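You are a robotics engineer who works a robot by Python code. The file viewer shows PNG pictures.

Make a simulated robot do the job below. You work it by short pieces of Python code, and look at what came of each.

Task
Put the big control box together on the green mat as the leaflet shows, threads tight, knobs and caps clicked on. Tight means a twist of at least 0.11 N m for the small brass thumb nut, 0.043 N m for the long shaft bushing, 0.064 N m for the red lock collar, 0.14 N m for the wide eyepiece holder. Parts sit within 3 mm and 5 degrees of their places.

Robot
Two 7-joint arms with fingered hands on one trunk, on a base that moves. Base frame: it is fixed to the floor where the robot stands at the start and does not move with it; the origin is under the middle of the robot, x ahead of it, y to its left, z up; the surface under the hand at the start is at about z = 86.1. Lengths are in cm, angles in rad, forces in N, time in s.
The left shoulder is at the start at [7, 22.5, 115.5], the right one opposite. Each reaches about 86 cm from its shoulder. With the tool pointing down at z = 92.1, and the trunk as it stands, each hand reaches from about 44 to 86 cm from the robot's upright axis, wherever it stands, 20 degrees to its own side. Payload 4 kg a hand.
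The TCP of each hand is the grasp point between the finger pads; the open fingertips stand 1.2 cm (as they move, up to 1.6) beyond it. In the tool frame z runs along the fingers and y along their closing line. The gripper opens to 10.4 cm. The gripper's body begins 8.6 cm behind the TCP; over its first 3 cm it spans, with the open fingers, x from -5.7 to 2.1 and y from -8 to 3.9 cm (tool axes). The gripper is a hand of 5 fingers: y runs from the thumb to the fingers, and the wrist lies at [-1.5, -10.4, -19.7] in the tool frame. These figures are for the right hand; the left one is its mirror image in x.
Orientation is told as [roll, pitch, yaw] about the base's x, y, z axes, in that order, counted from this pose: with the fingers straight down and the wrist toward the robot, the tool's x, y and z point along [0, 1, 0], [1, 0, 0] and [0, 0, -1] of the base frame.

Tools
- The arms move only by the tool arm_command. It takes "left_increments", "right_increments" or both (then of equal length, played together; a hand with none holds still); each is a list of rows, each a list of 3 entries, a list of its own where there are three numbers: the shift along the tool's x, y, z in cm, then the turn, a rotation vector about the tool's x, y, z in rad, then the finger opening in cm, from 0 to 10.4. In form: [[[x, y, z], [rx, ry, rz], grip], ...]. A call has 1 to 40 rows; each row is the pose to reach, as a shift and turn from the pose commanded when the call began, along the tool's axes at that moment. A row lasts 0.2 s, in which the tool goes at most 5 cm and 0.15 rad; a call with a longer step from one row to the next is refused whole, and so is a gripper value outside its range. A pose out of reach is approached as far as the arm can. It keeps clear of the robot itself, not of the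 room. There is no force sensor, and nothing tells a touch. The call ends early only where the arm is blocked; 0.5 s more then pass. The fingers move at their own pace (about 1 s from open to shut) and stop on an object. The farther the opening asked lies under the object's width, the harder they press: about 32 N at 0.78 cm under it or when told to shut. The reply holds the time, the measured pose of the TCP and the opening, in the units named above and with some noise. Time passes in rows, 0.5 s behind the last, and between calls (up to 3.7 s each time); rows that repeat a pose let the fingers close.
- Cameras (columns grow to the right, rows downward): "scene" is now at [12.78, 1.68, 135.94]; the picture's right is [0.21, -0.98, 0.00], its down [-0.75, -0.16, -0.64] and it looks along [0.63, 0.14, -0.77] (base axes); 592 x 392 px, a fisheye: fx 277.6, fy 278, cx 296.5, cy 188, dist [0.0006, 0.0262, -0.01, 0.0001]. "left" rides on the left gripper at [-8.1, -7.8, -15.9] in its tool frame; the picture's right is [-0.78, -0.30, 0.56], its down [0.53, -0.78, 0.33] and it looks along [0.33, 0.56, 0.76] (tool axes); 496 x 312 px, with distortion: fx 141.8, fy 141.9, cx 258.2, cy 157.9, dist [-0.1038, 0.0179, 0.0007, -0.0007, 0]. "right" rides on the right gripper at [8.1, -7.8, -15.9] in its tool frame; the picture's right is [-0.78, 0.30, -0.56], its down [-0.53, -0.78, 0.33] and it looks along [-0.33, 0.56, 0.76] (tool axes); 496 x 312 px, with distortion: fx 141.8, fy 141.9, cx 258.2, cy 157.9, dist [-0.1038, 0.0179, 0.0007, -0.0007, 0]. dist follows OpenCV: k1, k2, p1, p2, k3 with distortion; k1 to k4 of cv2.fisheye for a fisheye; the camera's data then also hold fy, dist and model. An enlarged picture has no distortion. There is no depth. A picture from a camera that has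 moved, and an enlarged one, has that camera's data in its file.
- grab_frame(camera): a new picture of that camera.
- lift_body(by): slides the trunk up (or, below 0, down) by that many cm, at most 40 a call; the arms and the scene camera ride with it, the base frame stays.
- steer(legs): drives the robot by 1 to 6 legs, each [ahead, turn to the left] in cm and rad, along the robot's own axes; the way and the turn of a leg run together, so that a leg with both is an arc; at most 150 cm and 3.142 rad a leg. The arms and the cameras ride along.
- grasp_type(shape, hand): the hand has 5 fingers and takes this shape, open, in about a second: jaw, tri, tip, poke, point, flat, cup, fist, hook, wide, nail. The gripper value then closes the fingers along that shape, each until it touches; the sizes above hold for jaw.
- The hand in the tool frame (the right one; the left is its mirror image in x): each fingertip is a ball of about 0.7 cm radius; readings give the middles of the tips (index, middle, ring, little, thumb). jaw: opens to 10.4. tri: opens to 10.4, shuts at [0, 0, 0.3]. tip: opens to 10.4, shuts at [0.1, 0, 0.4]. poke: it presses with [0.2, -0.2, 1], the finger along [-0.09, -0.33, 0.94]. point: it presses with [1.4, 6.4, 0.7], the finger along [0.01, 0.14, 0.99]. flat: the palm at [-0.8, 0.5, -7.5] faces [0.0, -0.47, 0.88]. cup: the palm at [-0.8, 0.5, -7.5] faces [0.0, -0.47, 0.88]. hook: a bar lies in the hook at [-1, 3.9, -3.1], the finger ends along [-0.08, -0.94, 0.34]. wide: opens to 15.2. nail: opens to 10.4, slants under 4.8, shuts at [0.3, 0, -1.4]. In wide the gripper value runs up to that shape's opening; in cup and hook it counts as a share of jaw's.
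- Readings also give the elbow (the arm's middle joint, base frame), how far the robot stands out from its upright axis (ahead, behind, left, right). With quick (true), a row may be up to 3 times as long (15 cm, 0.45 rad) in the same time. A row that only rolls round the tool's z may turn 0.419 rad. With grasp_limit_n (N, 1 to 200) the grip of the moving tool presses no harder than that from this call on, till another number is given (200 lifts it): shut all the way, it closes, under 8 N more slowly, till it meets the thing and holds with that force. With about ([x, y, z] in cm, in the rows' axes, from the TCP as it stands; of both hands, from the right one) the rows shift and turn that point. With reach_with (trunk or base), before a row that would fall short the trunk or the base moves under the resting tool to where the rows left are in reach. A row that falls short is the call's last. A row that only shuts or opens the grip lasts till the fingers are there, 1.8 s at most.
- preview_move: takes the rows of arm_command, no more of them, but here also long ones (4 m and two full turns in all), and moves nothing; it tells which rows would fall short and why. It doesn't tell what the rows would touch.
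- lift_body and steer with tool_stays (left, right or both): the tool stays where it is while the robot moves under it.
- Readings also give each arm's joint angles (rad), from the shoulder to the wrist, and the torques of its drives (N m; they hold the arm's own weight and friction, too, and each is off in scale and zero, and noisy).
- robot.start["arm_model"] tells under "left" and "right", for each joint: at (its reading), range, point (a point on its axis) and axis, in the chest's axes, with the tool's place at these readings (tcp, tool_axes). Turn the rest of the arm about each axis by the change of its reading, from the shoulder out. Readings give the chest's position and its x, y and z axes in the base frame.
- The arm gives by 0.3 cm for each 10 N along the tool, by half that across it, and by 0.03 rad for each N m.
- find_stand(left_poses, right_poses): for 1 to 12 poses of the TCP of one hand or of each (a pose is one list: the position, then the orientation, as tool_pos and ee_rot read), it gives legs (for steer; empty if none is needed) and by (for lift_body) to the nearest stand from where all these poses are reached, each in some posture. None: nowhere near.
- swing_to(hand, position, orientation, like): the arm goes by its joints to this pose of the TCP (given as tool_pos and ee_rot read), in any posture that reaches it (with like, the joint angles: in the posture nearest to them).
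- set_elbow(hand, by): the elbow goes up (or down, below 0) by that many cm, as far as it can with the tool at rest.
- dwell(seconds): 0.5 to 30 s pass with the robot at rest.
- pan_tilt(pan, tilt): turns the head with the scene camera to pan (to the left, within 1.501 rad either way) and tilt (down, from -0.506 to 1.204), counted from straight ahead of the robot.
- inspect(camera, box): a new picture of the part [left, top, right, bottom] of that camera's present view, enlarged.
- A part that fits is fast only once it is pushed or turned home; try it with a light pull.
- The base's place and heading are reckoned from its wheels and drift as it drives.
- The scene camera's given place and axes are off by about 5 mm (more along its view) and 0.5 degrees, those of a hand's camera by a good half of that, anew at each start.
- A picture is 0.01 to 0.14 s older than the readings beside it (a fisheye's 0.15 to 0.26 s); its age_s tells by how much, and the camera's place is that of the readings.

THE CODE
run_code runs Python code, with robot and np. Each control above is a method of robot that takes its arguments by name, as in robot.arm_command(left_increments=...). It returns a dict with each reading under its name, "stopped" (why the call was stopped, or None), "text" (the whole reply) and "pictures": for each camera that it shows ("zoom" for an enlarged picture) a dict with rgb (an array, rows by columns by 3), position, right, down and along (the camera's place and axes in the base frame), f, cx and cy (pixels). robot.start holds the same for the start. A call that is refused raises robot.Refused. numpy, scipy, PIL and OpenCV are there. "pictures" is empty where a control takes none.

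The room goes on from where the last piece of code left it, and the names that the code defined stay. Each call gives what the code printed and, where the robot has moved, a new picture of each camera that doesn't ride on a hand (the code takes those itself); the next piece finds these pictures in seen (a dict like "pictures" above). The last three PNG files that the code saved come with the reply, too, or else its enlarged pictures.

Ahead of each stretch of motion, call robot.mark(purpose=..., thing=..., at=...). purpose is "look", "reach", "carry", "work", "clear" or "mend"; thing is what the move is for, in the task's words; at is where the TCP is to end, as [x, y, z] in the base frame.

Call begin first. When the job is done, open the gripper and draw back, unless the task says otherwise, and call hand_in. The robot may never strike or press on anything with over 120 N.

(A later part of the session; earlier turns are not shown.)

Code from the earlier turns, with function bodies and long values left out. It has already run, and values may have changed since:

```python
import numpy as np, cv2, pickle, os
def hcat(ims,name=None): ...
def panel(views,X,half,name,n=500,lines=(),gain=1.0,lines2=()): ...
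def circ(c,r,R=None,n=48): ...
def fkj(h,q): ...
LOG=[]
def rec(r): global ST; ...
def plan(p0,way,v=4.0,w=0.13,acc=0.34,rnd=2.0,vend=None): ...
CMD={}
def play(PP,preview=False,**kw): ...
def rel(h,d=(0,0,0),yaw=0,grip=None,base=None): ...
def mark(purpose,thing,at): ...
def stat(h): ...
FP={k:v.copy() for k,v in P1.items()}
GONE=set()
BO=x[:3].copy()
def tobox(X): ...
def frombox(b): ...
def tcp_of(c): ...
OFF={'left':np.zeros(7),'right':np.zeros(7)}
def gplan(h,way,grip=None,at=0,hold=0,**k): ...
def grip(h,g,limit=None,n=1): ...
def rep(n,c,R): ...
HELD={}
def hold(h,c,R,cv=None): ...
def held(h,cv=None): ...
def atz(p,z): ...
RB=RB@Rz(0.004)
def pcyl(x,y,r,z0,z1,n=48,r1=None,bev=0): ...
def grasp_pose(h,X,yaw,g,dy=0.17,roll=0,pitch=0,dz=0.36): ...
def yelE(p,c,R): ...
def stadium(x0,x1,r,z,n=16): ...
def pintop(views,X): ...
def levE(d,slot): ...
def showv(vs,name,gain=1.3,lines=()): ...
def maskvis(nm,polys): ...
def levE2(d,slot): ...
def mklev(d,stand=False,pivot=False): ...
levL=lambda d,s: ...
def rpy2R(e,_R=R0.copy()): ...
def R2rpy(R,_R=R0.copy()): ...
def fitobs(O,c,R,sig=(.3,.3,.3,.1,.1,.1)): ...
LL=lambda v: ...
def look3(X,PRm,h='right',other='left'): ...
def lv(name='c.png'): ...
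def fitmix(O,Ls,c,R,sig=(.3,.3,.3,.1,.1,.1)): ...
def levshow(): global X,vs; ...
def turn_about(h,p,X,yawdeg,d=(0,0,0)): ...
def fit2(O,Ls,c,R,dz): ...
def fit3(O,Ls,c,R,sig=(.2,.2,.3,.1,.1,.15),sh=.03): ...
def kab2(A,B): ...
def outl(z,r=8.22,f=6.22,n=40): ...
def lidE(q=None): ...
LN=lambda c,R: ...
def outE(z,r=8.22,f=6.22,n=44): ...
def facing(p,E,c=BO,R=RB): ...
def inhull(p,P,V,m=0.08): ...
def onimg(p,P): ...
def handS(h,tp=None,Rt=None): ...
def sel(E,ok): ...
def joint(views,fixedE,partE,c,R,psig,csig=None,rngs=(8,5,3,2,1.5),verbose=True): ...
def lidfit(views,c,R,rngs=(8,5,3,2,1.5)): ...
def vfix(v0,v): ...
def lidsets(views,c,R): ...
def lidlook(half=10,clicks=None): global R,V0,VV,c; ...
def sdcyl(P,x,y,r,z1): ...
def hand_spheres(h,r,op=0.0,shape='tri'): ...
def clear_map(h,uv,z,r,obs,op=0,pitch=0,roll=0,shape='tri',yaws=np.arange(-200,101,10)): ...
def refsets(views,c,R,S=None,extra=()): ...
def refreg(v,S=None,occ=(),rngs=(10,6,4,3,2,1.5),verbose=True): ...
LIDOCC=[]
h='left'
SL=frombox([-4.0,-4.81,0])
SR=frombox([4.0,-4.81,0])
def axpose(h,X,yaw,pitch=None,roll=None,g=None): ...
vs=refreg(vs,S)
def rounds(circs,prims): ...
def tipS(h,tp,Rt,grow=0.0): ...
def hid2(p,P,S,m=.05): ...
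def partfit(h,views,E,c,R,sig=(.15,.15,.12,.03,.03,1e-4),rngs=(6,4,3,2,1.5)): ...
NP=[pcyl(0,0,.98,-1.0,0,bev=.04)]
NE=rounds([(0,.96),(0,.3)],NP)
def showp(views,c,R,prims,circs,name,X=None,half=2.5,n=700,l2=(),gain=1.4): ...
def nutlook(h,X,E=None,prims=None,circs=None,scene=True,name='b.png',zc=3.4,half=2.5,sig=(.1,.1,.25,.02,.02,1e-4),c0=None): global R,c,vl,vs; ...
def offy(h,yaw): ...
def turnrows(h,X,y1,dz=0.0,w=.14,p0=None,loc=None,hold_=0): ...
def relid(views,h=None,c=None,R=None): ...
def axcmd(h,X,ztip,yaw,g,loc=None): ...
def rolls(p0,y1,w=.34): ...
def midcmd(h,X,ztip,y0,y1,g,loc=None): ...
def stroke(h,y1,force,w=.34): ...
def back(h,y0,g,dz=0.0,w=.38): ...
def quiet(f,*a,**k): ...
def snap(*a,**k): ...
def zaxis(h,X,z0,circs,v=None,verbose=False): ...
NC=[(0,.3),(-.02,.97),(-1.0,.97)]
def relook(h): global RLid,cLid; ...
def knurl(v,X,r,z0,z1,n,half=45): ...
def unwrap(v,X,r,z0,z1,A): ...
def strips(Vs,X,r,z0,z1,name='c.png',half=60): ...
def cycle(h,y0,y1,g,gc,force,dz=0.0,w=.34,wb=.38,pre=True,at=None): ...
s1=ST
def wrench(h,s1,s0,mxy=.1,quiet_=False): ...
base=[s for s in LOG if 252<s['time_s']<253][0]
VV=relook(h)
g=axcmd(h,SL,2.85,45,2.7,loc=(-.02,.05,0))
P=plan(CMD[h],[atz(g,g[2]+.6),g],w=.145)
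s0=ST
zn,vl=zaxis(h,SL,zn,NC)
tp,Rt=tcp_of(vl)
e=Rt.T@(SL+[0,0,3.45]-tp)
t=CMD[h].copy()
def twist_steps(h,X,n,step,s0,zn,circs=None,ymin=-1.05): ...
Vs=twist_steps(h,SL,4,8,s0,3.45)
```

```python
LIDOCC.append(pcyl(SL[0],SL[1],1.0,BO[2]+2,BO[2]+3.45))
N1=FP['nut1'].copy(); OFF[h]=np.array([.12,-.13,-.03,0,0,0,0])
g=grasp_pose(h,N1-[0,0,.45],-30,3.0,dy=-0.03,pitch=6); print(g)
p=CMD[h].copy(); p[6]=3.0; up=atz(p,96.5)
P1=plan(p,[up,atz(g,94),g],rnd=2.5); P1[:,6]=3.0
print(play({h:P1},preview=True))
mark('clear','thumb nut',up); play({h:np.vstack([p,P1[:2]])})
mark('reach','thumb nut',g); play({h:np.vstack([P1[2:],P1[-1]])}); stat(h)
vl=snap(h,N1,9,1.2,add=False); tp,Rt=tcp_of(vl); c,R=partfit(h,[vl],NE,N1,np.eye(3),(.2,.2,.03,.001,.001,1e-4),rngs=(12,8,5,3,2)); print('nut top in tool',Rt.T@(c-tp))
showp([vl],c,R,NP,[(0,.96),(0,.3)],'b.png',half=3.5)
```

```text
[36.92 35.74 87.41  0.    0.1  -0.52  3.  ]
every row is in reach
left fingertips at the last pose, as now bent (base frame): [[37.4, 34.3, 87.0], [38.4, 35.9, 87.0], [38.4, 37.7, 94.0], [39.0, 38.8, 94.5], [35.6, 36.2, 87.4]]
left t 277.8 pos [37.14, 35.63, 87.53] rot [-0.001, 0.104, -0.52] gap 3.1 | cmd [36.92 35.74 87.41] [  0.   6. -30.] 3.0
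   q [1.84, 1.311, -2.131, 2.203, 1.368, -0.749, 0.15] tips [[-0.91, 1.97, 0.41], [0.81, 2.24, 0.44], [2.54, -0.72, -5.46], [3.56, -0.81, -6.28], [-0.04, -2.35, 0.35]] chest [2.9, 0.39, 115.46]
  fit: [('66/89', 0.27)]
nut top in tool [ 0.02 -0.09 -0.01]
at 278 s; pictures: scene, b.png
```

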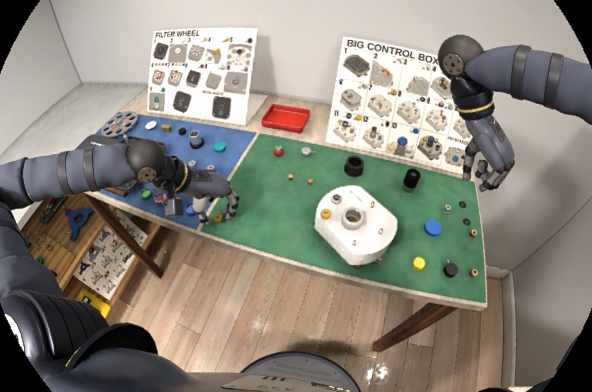

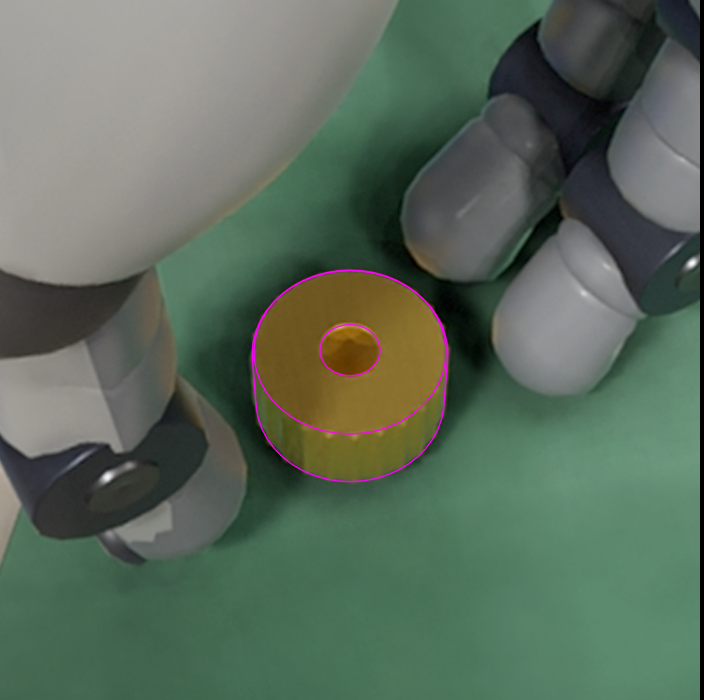

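```python
t=rel(h,(0,0,-.12),grip=.9); play({h:np.array([t]*4)},grasp_limit_n=18); stat(h)
HELD[h]=(np.array([-.05,.03,-.13]),rpy2R(CMD[h][3:6]).T); GONE.add('nut1') if isinstance(GONE,set) else GONE.append('nut1')
OFF[h]=np.array([.12,-.18,-.03,0,0,0,0])
tg=axpose(h,SR+[0,0,3.35+.35+1.45],-30)
P=gplan(h,[atz(CMD[h],96.7),atz(tg,97.2),tg],hold=2,rnd=2.5,w=.14); print(play({h:np.vstack([P,turnrows(h,SR,-172,0,p0=atz(tg,93.5))])},preview=True))
mark('carry','thumb nut',tg); play({h:P}); stat(h)
nutlook(h,SR,zc=4,sig=(.15,.15,.15,.03,.03,1e-4)); print('bottom',tobox(c+R@[0,0,-1.45]))
```

```text
left t 279.1 pos [37.03, 35.67, 87.48] rot [-0.002, 0.1, -0.518] gap 1.49 | cmd [36.92 35.74 87.29] [  0.   6. -30.] 0.9
   q [1.836, 1.311, -2.133, 2.203, 1.363, -0.744, 0.15] tips [[-0.96, 1.39, 0.28], [0.92, 1.15, 0.37], [2.5, -0.69, -5.93], [3.61, -0.76, -6.6], [-0.09, -1.32, 0.18]] chest [2.92, 0.38, 115.45]
every row is in reach
left fingertips at the last pose, as now bent (base frame): [[39.8, 7.1, 93.1], [40.3, 5.4, 93.1], [41.7, 3.9, 99.5], [41.9, 2.9, 100.1], [42.6, 6.7, 93.4]]
left t 282.4 pos [41.28, 6.45, 95.08] rot [-0.004, 0.106, -0.521] gap 1.48 | cmd [41.33  6.7  95.17] [  0.   6. -30.] 0.9
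   q [1.888, 0.363, -1.866, 2.182, 1.196, -0.997, 1.199] tips [[-0.79, 1.41, 0.33], [0.89, 1.13, 0.24], [2.52, -0.51, -6.52], [3.75, -0.5, -7.12], [0.01, -1.35, 0.27]] chest [3.15, 0.41, 115.66]
  fit: [('88/104', 0.09)]
  cams [([-0.0, -0.01, -0.0], [-0.3, -0.2, 1.0])]
  reg left [-0.06 -0.03  0.08] [-0.3 -0.2  1. ]
  fit: [('94/142', 0.08)]
  cams [([-0.01, 0.0, 0.0], [0.0, -0.1, -0.1])]
  reg scene [ 0.   -0.12  0.02] [ 0.  -0.2 -0.1]
left seen-cmd [ 0.   -0.23 -0.12] [-0.17  0.04  0.22]  raw-cmd [-0.05 -0.18 -0.11] [-0.11  0.07  0.17]
pred [ 4.09 -4.89  5.07]
  fit: [('34/58', 0.26), ('18/35', 0.56)]
fit box pos [ 4.15 -4.79  5.13] yaw 115.59 lean (u,v) deg [-2.32  2.4 ]
torq [20.63, 0.96, 9.87, -0.9, -0.52, 0.11, 0.06]
bottom [ 4.21 -4.85  3.68]
at 282 s; pictures: scene, b.png
```

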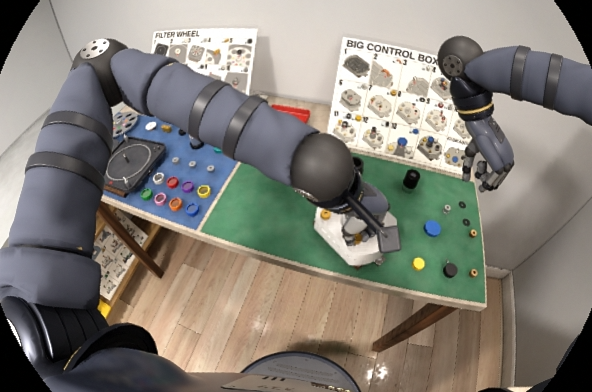

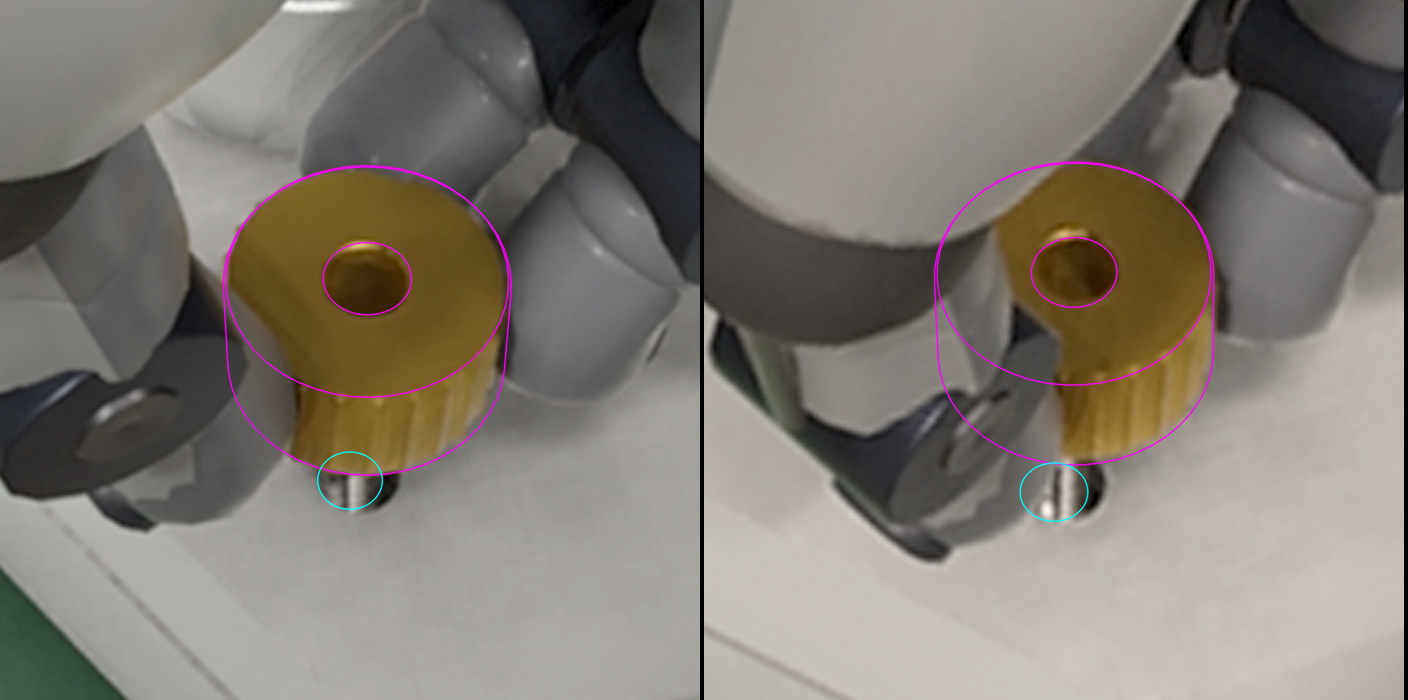

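```python
S=handS(h,*tcp_of(vl)); vr=refreg(snap('right',BO+[0,0,2],12,1.2,add=False),S,[V@R.T+c for V in NP])
c0,R0_=held(h,vl); c,R=partfit(h,[vl,vs,vr],NE,c,np.eye(3),(.15,.15,.15,.02,.02,1e-4)); rep('fit',c,R); print('bottom',tobox(c+R@[0,0,-1.45]))
showp([vl,vs,vr],c,R,NP+[pcyl(0,0,.6,-1.45,-1)],[(0,.96),(0,.3)],'b.png',SR+[0,0,4],2.2,n=640,l2=[circ(SR+[0,0,2],.25),circ(SR+[0,0,3.35],.15)])
```

```text
fit: [('105/114', 0.12)]
  cams [([0.0, 0.01, 0.01], [-0.1, -0.1, 0.3])]
  reg right [-0.11  0.    0.15] [-0.1 -0.1  0.3]
  fit: [('38/59', 0.31), ('15/34', 0.6)]
fit box pos [ 4.15 -4.79  5.13] yaw 115.36 lean (u,v) deg [-2.34  2.99]
bottom [ 4.21 -4.86  3.68]
at 282 s; pictures: b.png
```

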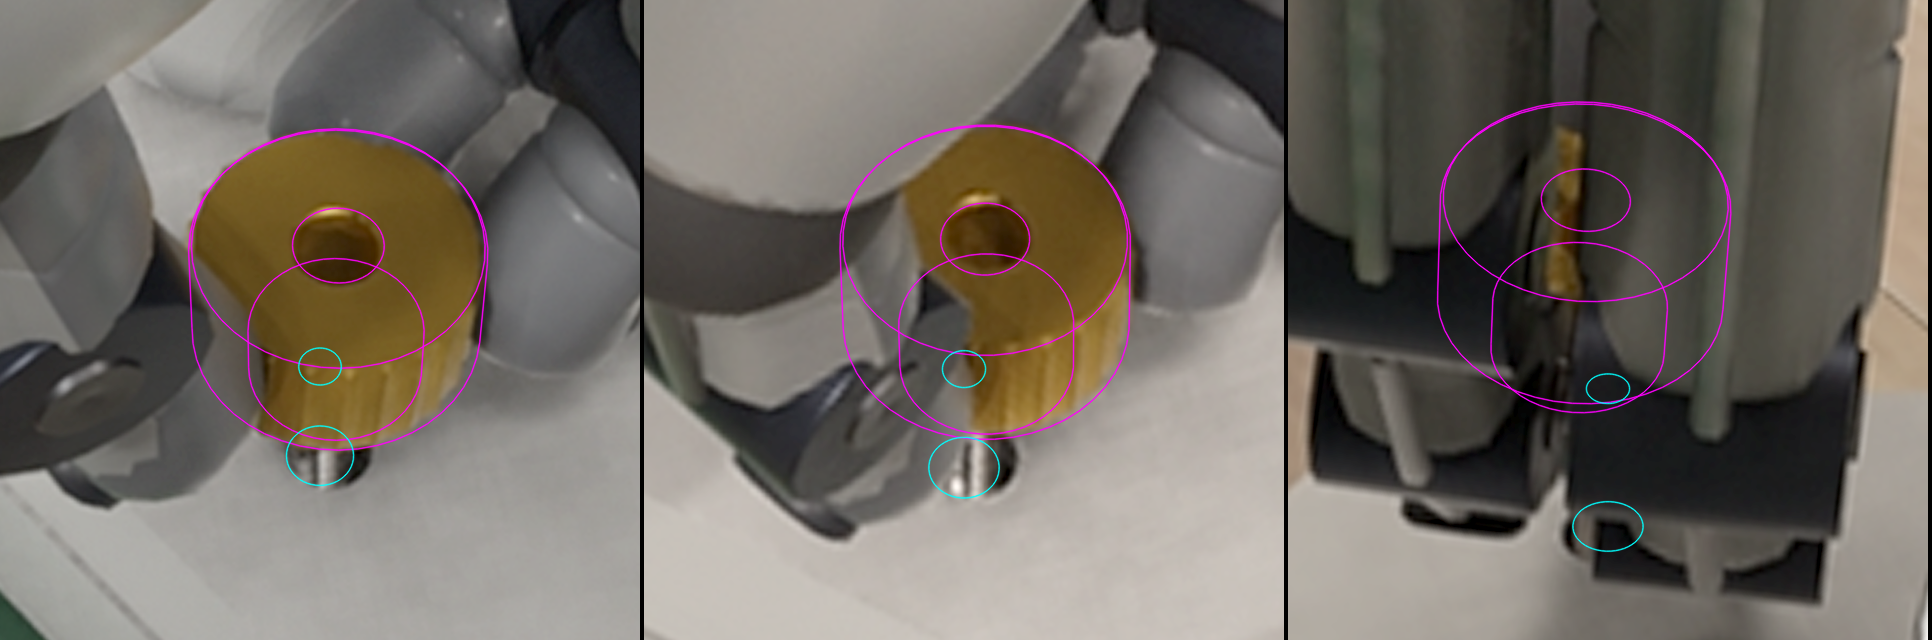

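```python
hold(h,frombox([4.11,-4.72,5.0]),np.eye(3),vl); print(HELD[h][0])
d=RB@np.array([-.12,-.06,0]); t1=rel(h,d); t2=rel(h,d+[0,0,-.7])
mark('work','thumb nut',t2)
play({h:np.array([t1,t1*.65+t2*.35,t1*.3+t2*.7,t2,t2])}); stat(h)
nutlook(h,SR,zc=3.6,sig=(.06,.06,.1,.02,.02,1e-4))
```

```text
[-0.05  0.21 -0.08]
left t 283.5 pos [41.32, 6.79, 94.5] rot [-0.004, 0.106, -0.521] gap 1.39 | cmd [41.33  6.83 94.47] [  0.   6. -30.] 0.9
   q [1.876, 0.368, -1.874, 2.183, 1.176, -0.991, 1.201] tips [[-0.88, 1.32, 0.45], [0.89, 1.13, 0.24], [2.52, -0.51, -6.52], [3.75, -0.5, -7.12], [-0.05, -1.28, 0.28]] chest [3.15, 0.38, 115.66]
  fit: [('92/104', 0.1)]
  cams [([-0.0, -0.02, -0.01], [0.1, -0.3, 1.4])]
  reg left [-0.01 -0.04  0.03] [ 0.1 -0.3  1.4]
  fit: [('96/133', 0.08)]
  cams [([-0.0, 0.0, -0.0], [-0.0, -0.1, -0.1])]
  reg scene [ 0.   -0.08  0.02] [-0.  -0.1 -0.1]
left seen-cmd [ 0.07 -0.21  0.04] [-0.19  0.05  0.22]  raw-cmd [-0.   -0.19 -0.03] [-0.25  0.06  0.14]
pred [ 3.94 -4.73  4.46]
  fit: [('39/51', 0.27), ('8/27', 0.82)]
fit box pos [ 3.88 -4.7   4.35] yaw 115.38 lean (u,v) deg [-2.73  5.33]
torq [19.2, 0.63, 8.63, -0.38, -0.51, -0.18, 0.04]
at 284 s; pictures: scene, b.png
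```

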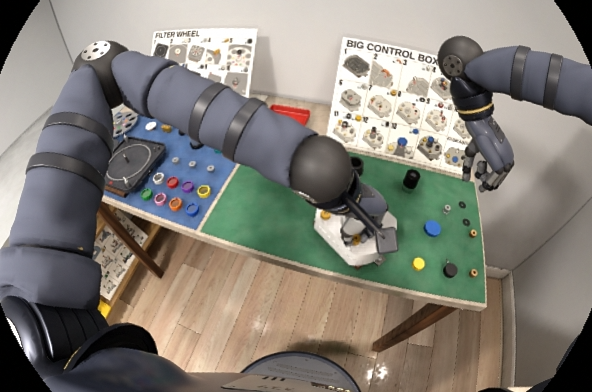

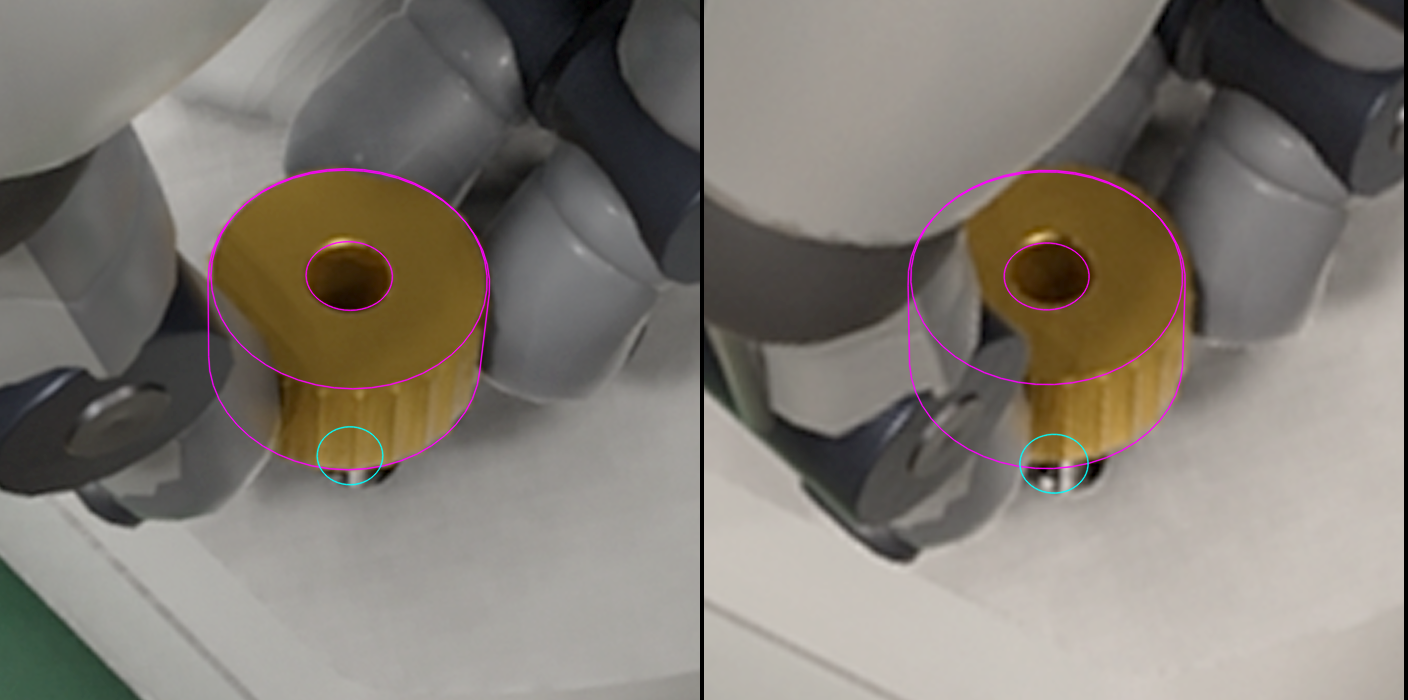

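```python
def retilt(h,X,roll=None,pitch=None,p=None):
    p=(CMD[h] if p is None else p).copy(); q=p.copy()
    if roll is not None: q[3]=np.radians(roll)
    if pitch is not None: q[4]=np.radians(pitch)
    D=rpy2R(q[3:6])@rpy2R(p[3:6]).T; q[:3]=X+D@(p[:3]+OFF[h][:3]-X)-OFF[h][:3]; return q
t1=retilt(h,SR+[0,0,3.1],pitch=1.5); t2=rel(h,(0,0,-.75),base=t1)
play({h:np.array([t1,t1*.65+t2*.35,t1*.3+t2*.7,t2,t2])}); stat(h)
nutlook(h,SR,zc=3.4,sig=(.02,.02,.2,.03,.03,1e-4),c0=SR+[0,0,3.78])
```

```text
left t 285.0 pos [41.19, 6.72, 93.77] rot [0.0, 0.027, -0.523] gap 1.45 | cmd [41.24  6.88 93.71] [  0.    1.5 -30. ] 0.9
   q [1.838, 0.396, -1.89, 2.241, 1.012, -0.99, 1.29] tips [[-0.9, 1.49, 0.45], [0.91, 1.21, 0.31], [2.52, -0.51, -6.52], [3.75, -0.5, -7.12], [-0.05, -1.28, 0.28]] chest [2.99, 0.37, 115.79]
  fit: [('93/103', 0.09)]
  cams [([-0.0, -0.01, -0.01], [0.0, -0.3, 0.8])]
  reg left [-0.02 -0.03  0.02] [ 0.  -0.3  0.8]
  fit: [('87/124', 0.06)]
  cams [([-0.0, 0.0, -0.0], [0.0, -0.0, -0.1])]
  reg scene [ 0.03 -0.09  0.01] [-0.  -0.  -0.1]
left seen-cmd [ 0.02 -0.25  0.07] [0.02 0.13 0.13]  raw-cmd [ 0.11 -0.13  0.14] [0.06 0.06 0.15]
pred [ 3.99 -4.86  3.73]
  fit: [('42/57', 0.34), ('16/36', 0.25)]
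fit box pos [ 3.97 -4.77  3.65] yaw 115.38 lean (u,v) deg [-1.26 -0.1 ]
torq [19.79, 1.39, 7.83, -1.18, -0.71, -0.36, -0.02]
at 285 s; pictures: scene, b.png
```

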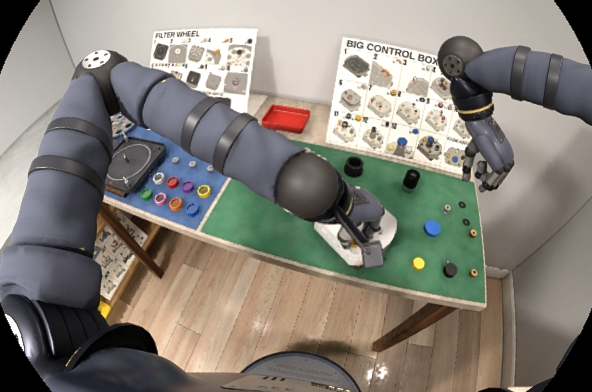

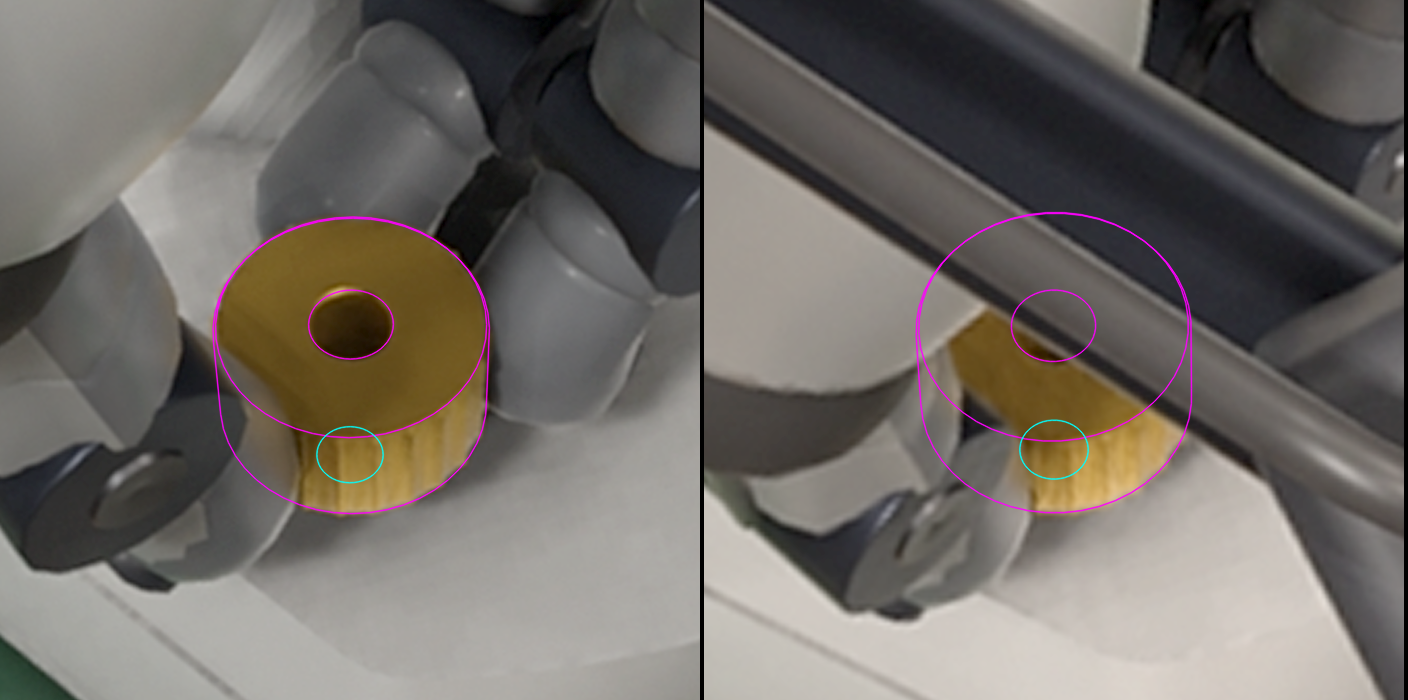

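```python
def offy(h,yaw):
    if h=='left': return np.array([np.interp(yaw,[-180,-110,-30,80],[.17,.15,.06,.1]),np.interp(yaw,[-180,-110,0,80],[-.15,-.15,-.21,-.28]),0])
    return np.array([np.interp(yaw,[-200,-110,0],[.15,.15,.2]),-.08,0])
P=turnrows(h,SR,-170,-.1,hold_=0); play({h:P}); stat(h); print(ST[h+'_joint torques'])
zn,vl=zaxis(h,SR,3.72,NC,verbose=True); tp,Rt=tcp_of(vl); print('nut top in tool',Rt.T@(SR+[0,0,zn]-tp))
panel([vl],SR+[0,0,3.3],3.5,'b.png',800,gain=1.4,lines=[circ(SR+[0,0,zn],.3),circ(SR+[0,0,zn],.98)]);
```

```text
left t 289.2 pos [41.49, 6.49, 93.7] rot [-0.001, 0.016, -2.971] gap 1.35 | cmd [41.57  6.52 93.61] [   0.     1.5 -170. ] 0.9
   q [1.581, 0.08, -1.653, 1.433, 2.19, -1.688, -1.871] tips [[-0.9, 1.49, 0.45], [0.84, 1.05, 0.32], [2.52, -0.51, -6.52], [3.75, -0.5, -7.12], [-0.01, -1.15, 0.19]] chest [2.94, 0.39, 115.76]
[21.5, -0.1, 8.8, 0.33, 0.53, -0.22, 0.02]
  fit: [('189/223', 0.27)]
  cams [([-0.02, -0.01, 0.01], [0.7, -1.1, -0.0])]
  reg left [-0.02  0.07  0.04] [ 0.7 -1.3  4.7]
  height 3.769 off [ 0.17 -0.13  0.08] yaw give 0.05
nut top in tool [-0.11  0.26 -0.2 ]
at 289 s; pictures: scene, b.png
```

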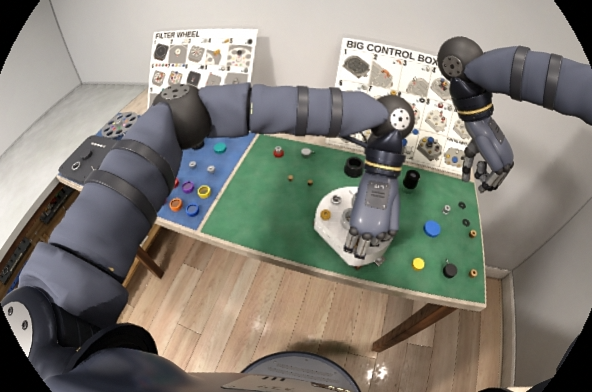

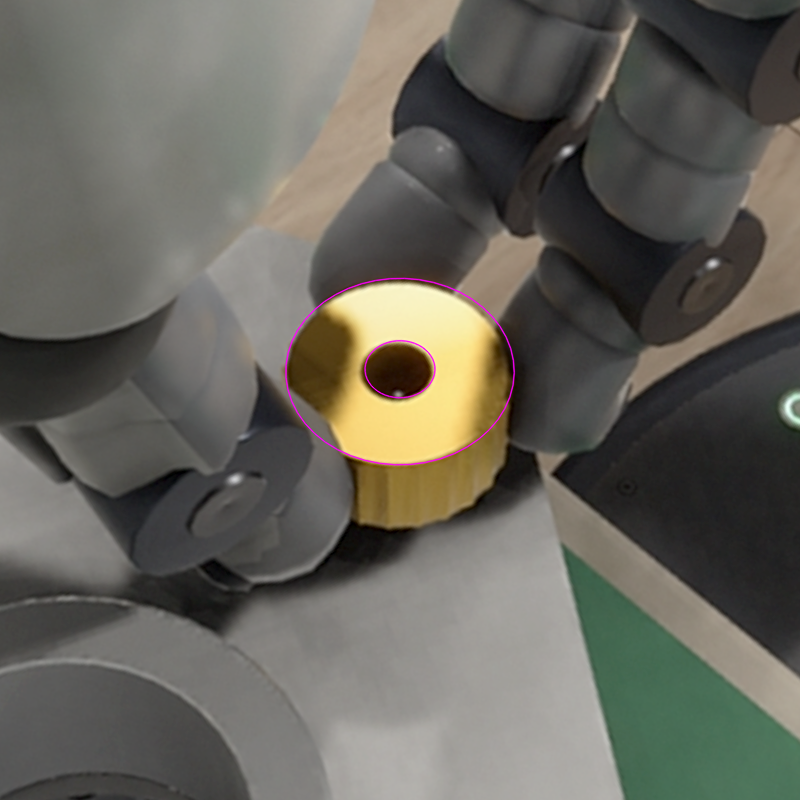

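```python
def cyc2(h,X,ztip,y0,y1,g,gc,force,loc,lift=.5,w=.33,wb=.38,dz=0.0,pre=True):
    """open, swing back to y0, close, turn clockwise to y1; the gripped axis stays on X"""
    ya=np.degrees(CMD[h][5]); rows=[]
    sw=lambda a,b,w:np.degrees(plan(np.r_[0,0,0,0,0,np.radians(a),0],[np.r_[0,0,0,0,0,np.radians(b),0]],w=w,acc=.5)[:,5])
    if pre:
        a=CMD[h].copy(); a[6]=g; a[5]+=.003; rows=[a,axcmd(h,X,ztip+lift*.6,ya+.5,g,loc)]
        Y=sw(ya,y0,wb)
        for y in Y:
            s=(y-ya)/(y0-ya); rows.append(axcmd(h,X,ztip+lift*min(1,(1-s)*3),y,g,loc))
    q=axcmd(h,X,ztip,y0,gc,loc); q2=q.copy(); q2[5]-=.003; rows+=[q2,q2,q2]
    for y in sw(y0,y1,w): rows.append(axcmd(h,X,ztip+dz*(y-y0)/(y1-y0),y,gc,loc))
    play({h:np.array(rows)},grasp_limit_n=force,quick=True)
    t=np.array(ST[h+'_fingertips']); print('  t',ST['time_s'],'tq',ST[h+'_joint torques'][3:],'tips',t[[0,1,4]].tolist()); return t
LOC=(-.05,.15,0); ims=[]
for i in range(4):
    t=cyc2(h,SR,3.25-.032*i-.08,-28,-170,2.4,.85,20,LOC,dz=-.03); zn,vl=zaxis(h,SR,zn-.03,NC)
    ims.append(panel([vl],SR+[0,0,3.3],2.4,None,480,gain=1.4))
    if abs(t[4,0])>.2 or t[4,1]>-1.0 or t[[0,1,4],2].min()<.08: break
hcat(ims,'b.png')
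```

```text
t 294.3 tq [0.12, 0.54, -0.56, 0.12] tips [[-0.93, 1.35, 0.27], [0.91, 1.23, 0.3], [0.16, -1.23, 0.2]]
  height 3.720 off [ 0.28 -0.14 -0.02] yaw give -0.03
  t 299.6 tq [0.24, 0.58, -0.19, 0.08] tips [[-0.93, 1.35, 0.27], [0.91, 1.23, 0.3], [-0.03, -1.25, 0.13]]
  height 3.692 off [ 0.25 -0.17 -0.02] yaw give -0.05
  t 304.8 tq [-0.24, 0.3, -0.65, 0.08] tips [[-0.87, 1.28, 0.4], [0.91, 1.26, 0.34], [0.06, -1.32, 0.14]]
  height 3.662 off [ 0.16 -0.18 -0.04] yaw give -0.10
  t 309.9 tq [1.4, 0.94, -0.19, 0.07] tips [[-0.99, 1.37, 0.33], [0.93, 1.33, 0.34], [0.06, -1.28, 0.29]]
  height 3.620 off [ 0.26 -0.12 -0.04] yaw give 0.18
at 310 s; pictures: scene, b.png
```

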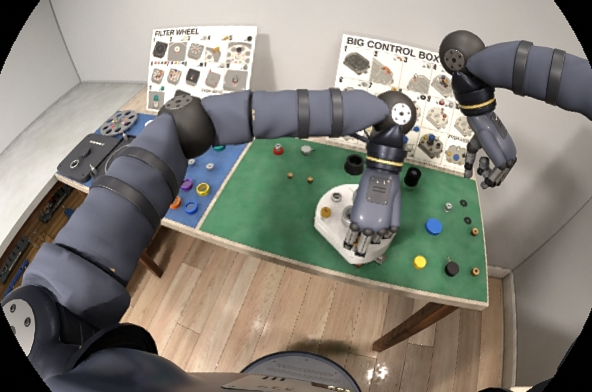

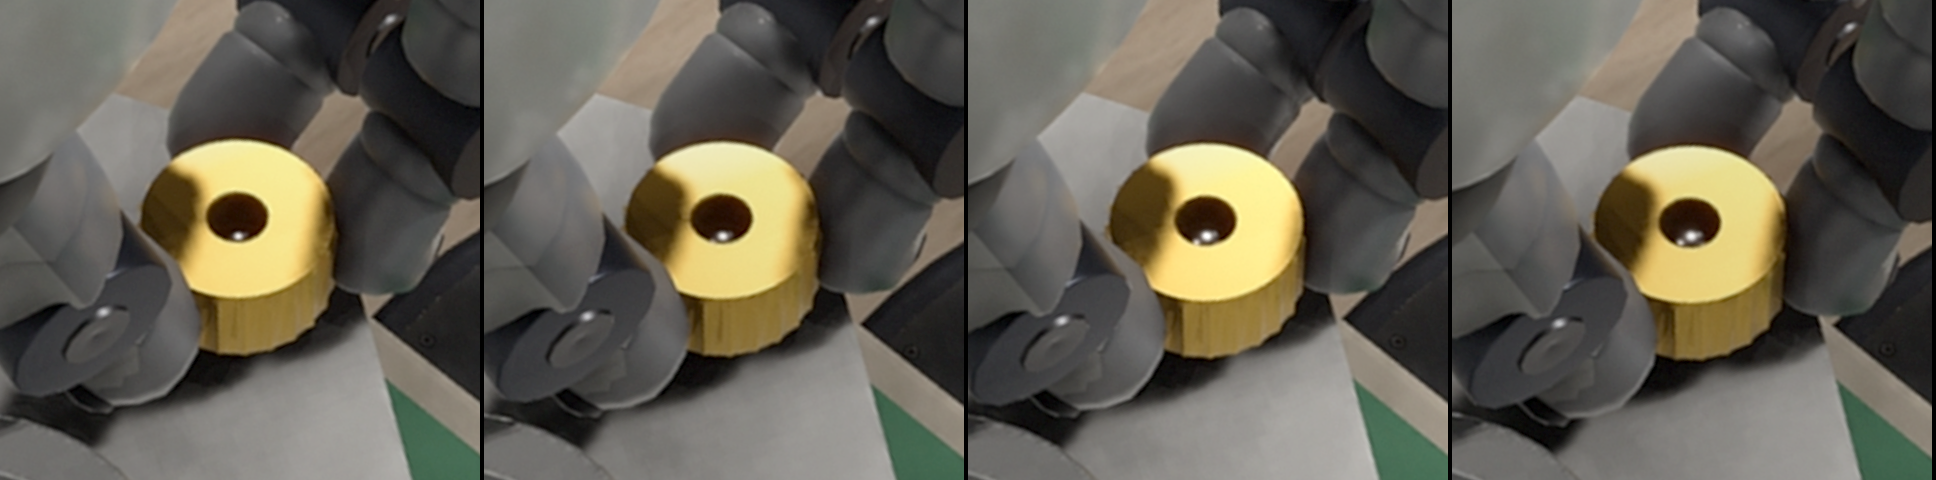

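```python
ims=[]
for i in range(3):
    t=cyc2(h,SR,3.06-.03*i,-28,-170,2.4,.85,20,LOC,dz=-.03); zn,vl=zaxis(h,SR,zn-.03,NC)
    ims.append(panel([vl],SR+[0,0,3.3],2.4,None,480,gain=1.4))
    if abs(t[4,0])>.2 or t[4,1]>-1.0 or t[[0,1,4],2].min()<.08: break
hcat(ims,'b.png')
```

```text
t 315.1 tq [0.24, 0.73, -0.27, 0.04] tips [[-0.75, 1.35, 0.42], [0.83, 0.98, 0.21], [-0.03, -1.23, 0.18]]
  height 3.623 off [ 0.18 -0.17 -0.09] yaw give -0.01
  t 320.2 tq [0.21, 0.48, -0.34, 0.13] tips [[-1.03, 1.35, 0.39], [0.88, 1.24, 0.32], [0.03, -1.36, 0.25]]
  height 3.585 off [ 0.17 -0.2  -0.04] yaw give 0.09
  t 325.3 tq [0.65, 0.64, -0.31, 0.12] tips [[-0.84, 1.29, 0.52], [0.96, 1.26, 0.3], [0.03, -1.36, 0.25]]
  height 3.553 off [ 0.16 -0.18  0.04] yaw give 0.13
at 325 s; pictures: scene, b.png
```

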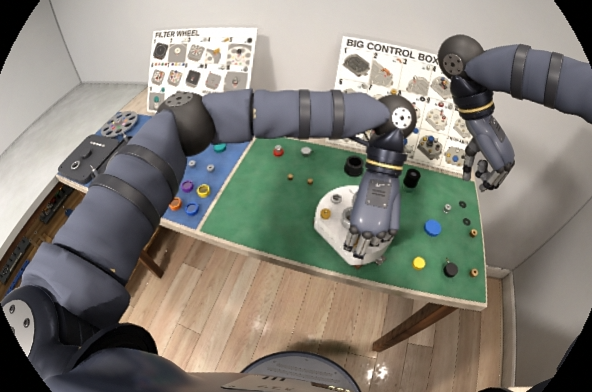

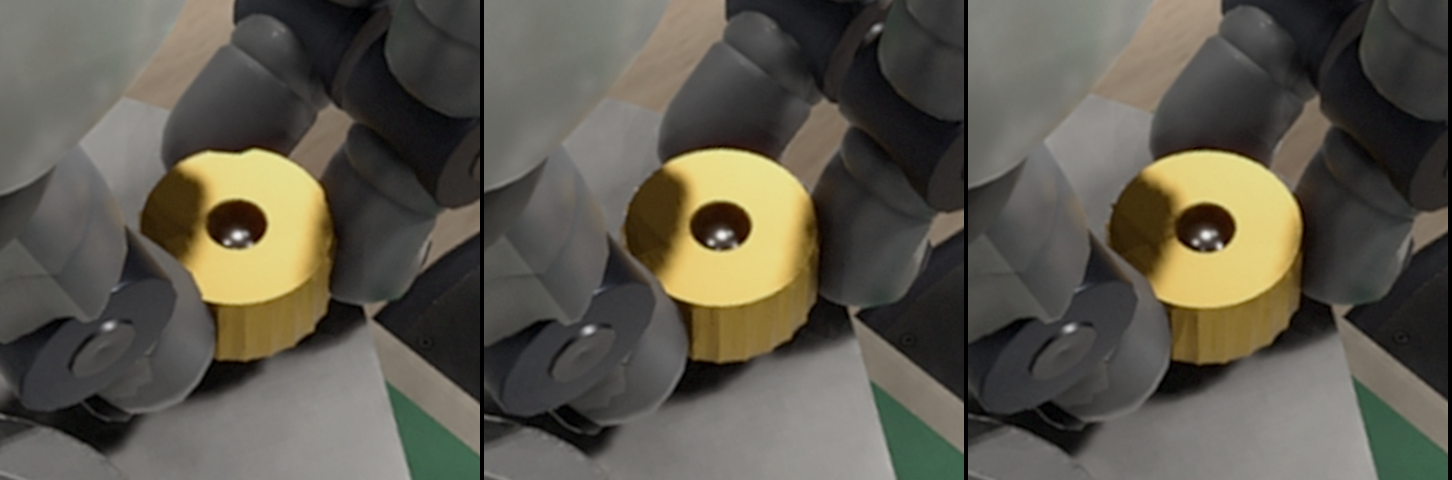

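```python
def seg_turn(h,X,ztip,y1,gc,loc,w=.3):
    y0=np.degrees(CMD[h][5]); n=max(1,int(np.ceil(abs(np.radians(y1-y0))/w)))
    play({h:np.array([axcmd(h,X,ztip,y,gc,loc) for y in np.linspace(y0,y1,n+1)[1:]])},quick=True)
    t=np.array(ST[h+'_fingertips']); print('  yaw',round(y1),'tq',ST[h+'_joint torques'][3:],'tips',t[[0,1,4]].tolist()); return t
bound=lambda t:t[4,0]<-.19 or t[4,1]>-1.0 or t[[0,1,4],2].min()<.08
done=False
for i in range(3):
    zt=2.97-.04*i
    t=cyc2(h,SR,zt,-28,-61,2.4,.8,22,LOC); done=bound(t)
    for y in (-94,-127,-160):
        if done: break
        t=seg_turn(h,SR,zt,y,.8,LOC); done=bound(t)
    zn,vl=zaxis(h,SR,zn-.03,NC)
    if done: break
print(done,np.degrees(CMD[h][5]))
panel([vl],SR+[0,0,3.3],2.4,'b.png',600,gain=1.4);
```

```text
t 329.3 tq [-0.15, -0.19, 0.78, 0.06] tips [[-0.98, 1.39, 0.27], [0.96, 1.26, 0.3], [-0.18, -1.31, 0.23]]
  yaw -94 tq [0.72, 0.99, 0.81, 0.06] tips [[-0.98, 1.39, 0.27], [1.03, 1.11, 0.22], [0.04, -1.28, 0.21]]
  yaw -127 tq [2.0, 1.52, -0.08, 0.17] tips [[-0.98, 1.39, 0.27], [0.91, 1.15, 0.23], [0.04, -1.28, 0.21]]
  yaw -160 tq [0.23, 0.73, -0.65, 0.07] tips [[-0.75, 1.42, 0.25], [0.91, 1.26, 0.28], [0.04, -1.28, 0.21]]
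  height 3.546 off [ 0.26 -0.18 -0.02] yaw give -0.27
  t 335.8 tq [-0.21, -0.3, 0.37, 0.04] tips [[-0.99, 1.24, 0.36], [0.77, 1.08, 0.25], [-0.11, -1.56, 0.23]]
  yaw -94 tq [0.59, 0.41, 0.11, 0.03] tips [[-0.99, 1.24, 0.36], [0.88, 1.04, 0.33], [-0.06, -1.46, 0.3]]
  yaw -127 tq [0.8, 0.81, -0.32, 0.11] tips [[-0.99, 1.24, 0.36], [0.94, 1.29, 0.32], [-0.01, -1.36, 0.19]]
  yaw -160 tq [0.49, 0.55, -0.11, 0.08] tips [[-0.99, 1.24, 0.36], [0.87, 1.08, 0.23], [-0.15, -1.4, 0.26]]
  height 3.498 off [ 0.17 -0.12  0.03] yaw give -0.13
  t 342.3 tq [0.79, -0.29, 0.93, 0.13] tips [[-0.96, 1.25, 0.25], [0.85, 0.96, 0.29], [-0.08, -1.01, 0.26]]
  yaw -94 tq [1.55, 1.01, 0.71, 0.07] tips [[-0.81, 1.27, 0.36], [0.85, 0.96, 0.29], [-0.08, -1.07, 0.13]]
  yaw -127 tq [1.88, 1.51, 0.46, 0.02] tips [[-0.82, 1.14, 0.37], [0.9, 0.82, 0.27], [0.13, -1.06, 0.22]]
  yaw -160 tq [2.08, 1.27, -0.26, 0.09] tips [[-0.8, 1.19, 0.32], [0.86, 0.93, 0.41], [-0.04, -1.12, 0.3]]
  height 3.489 off [ 0.25 -0.12  0.05] yaw give 0.23
False -160.0
at 345 s; pictures: scene, b.png
```

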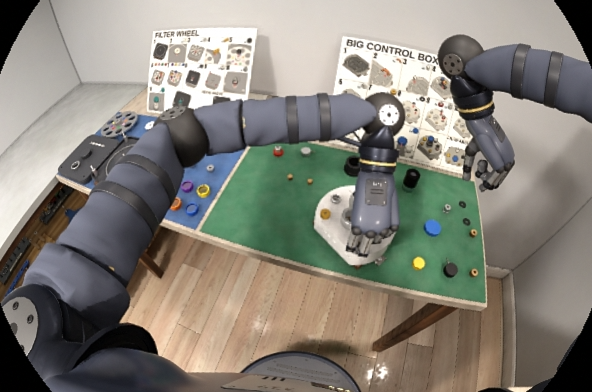

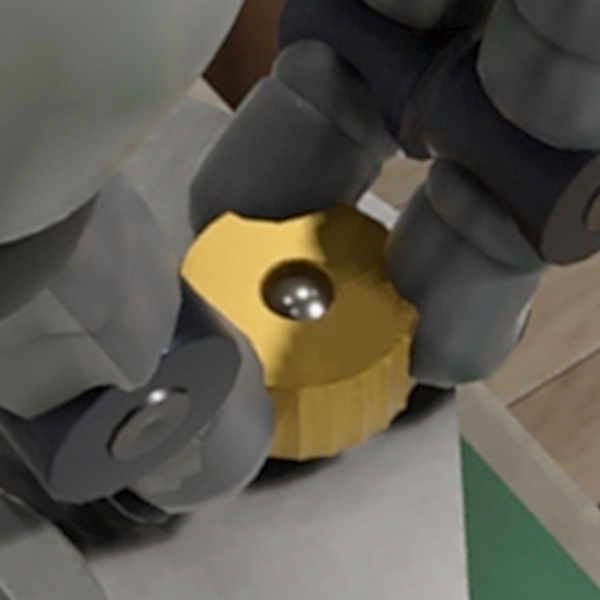

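```python
done=False
for i in range(2):
    zt=2.86
    t=cyc2(h,SR,zt,-28,-58,2.4,.85,20,LOC); done=bound(t)
    for y in (-88,-118,-148):
        if done: break
        t=seg_turn(h,SR,zt,y,.85,LOC); done=bound(t)
    zn,vl=zaxis(h,SR,zn-.02,NC)
    if done: break
print(done,np.degrees(CMD[h][5]))
panel([vl],SR+[0,0,3.3],2.4,'b.png',600,gain=1.4);
```

```text
t 349.7 tq [1.46, 0.19, 0.01, 0.07] tips [[-1.04, 0.85, 0.35], [0.92, 0.98, 0.46], [0.17, -1.27, 0.32]]
  yaw -88 tq [1.39, 0.17, 0.13, 0.02] tips [[-0.86, 0.76, 0.51], [0.97, 1.05, 0.53], [-0.01, -1.29, 0.34]]
  yaw -118 tq [0.91, -0.17, -0.37, -0.04] tips [[-0.91, 0.78, 0.43], [0.84, 1.02, 0.41], [-0.01, -1.29, 0.34]]
  yaw -148 tq [1.81, 0.03, -0.09, 0.06] tips [[-0.98, 0.71, 0.52], [0.99, 0.97, 0.38], [-0.13, -1.27, 0.47]]
  height 3.485 off [ 0.05 -0.06  0.13] yaw give 0.15
  t 356.1 tq [1.09, -0.28, 0.38, 0.03] tips [[-0.85, 1.06, 0.42], [0.89, 1.13, 0.42], [-0.09, -1.17, 0.23]]
  yaw -88 tq [1.73, 0.12, 0.11, 0.02] tips [[-0.85, 1.06, 0.42], [0.85, 1.19, 0.36], [0.01, -1.18, 0.32]]
  yaw -118 tq [1.42, 0.37, 0.06, 0.02] tips [[-0.94, 1.04, 0.41], [0.86, 1.11, 0.44], [0.01, -1.21, 0.34]]
  yaw -148 tq [1.35, 0.07, 0.01, 0.05] tips [[-0.85, 1.03, 0.42], [0.95, 1.13, 0.37], [-0.04, -1.32, 0.35]]
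  height 3.512 off [ 0.02 -0.02  0.12] yaw give -0.05
False -148.0
at 359 s; pictures: scene, b.png
```

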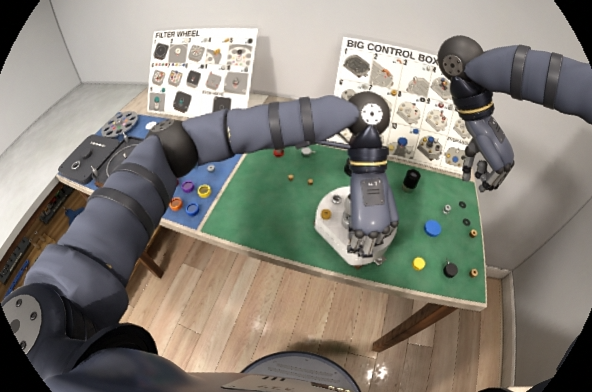

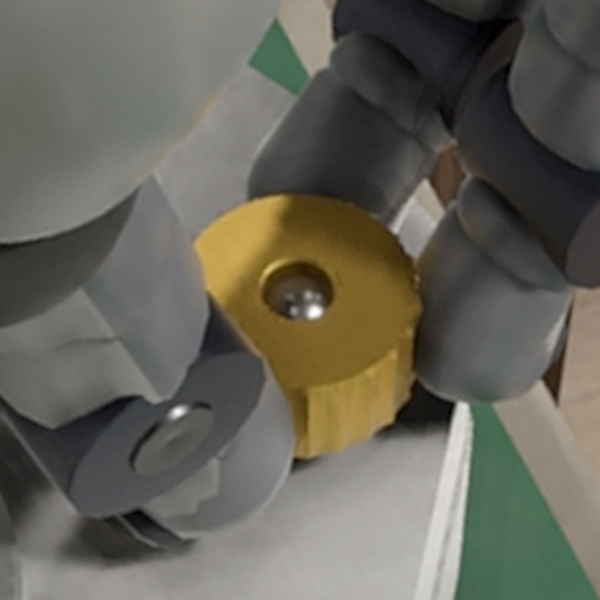

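```python
Vs=[vl]
for y in (-153,-158,-163):
    seg_turn(h,SR,2.86,y,.85,LOC); Vs.append(zaxis(h,SR,3.48,NC)[1])
hcat([panel([v],SR+[0,0,3.0],2.2,None,480,gain=1.5) for v in Vs],'b.png'); strips(Vs,SR,1.0,2.3,3.55)
```

```text
yaw -153 tq [1.35, 0.52, 0.18, 0.0] tips [[-0.95, 0.93, 0.36], [0.9, 1.14, 0.4], [-0.12, -1.14, 0.32]]
  height 3.475 off [ 0.1  -0.09  0.01] yaw give 0.46
  yaw -158 tq [1.38, 0.1, 0.11, -0.03] tips [[-0.95, 0.93, 0.36], [0.9, 1.14, 0.4], [-0.1, -1.19, 0.39]]
  height 3.501 off [ 0.14 -0.07  0.13] yaw give 0.34
  yaw -163 tq [0.91, 0.67, -0.02, 0.03] tips [[-0.95, 0.93, 0.36], [0.9, 1.14, 0.4], [-0.1, -1.19, 0.39]]
  height 3.484 off [ 0.14 -0.1   0.15] yaw give 0.44
at 361 s; pictures: scene, b.png, c.png
```

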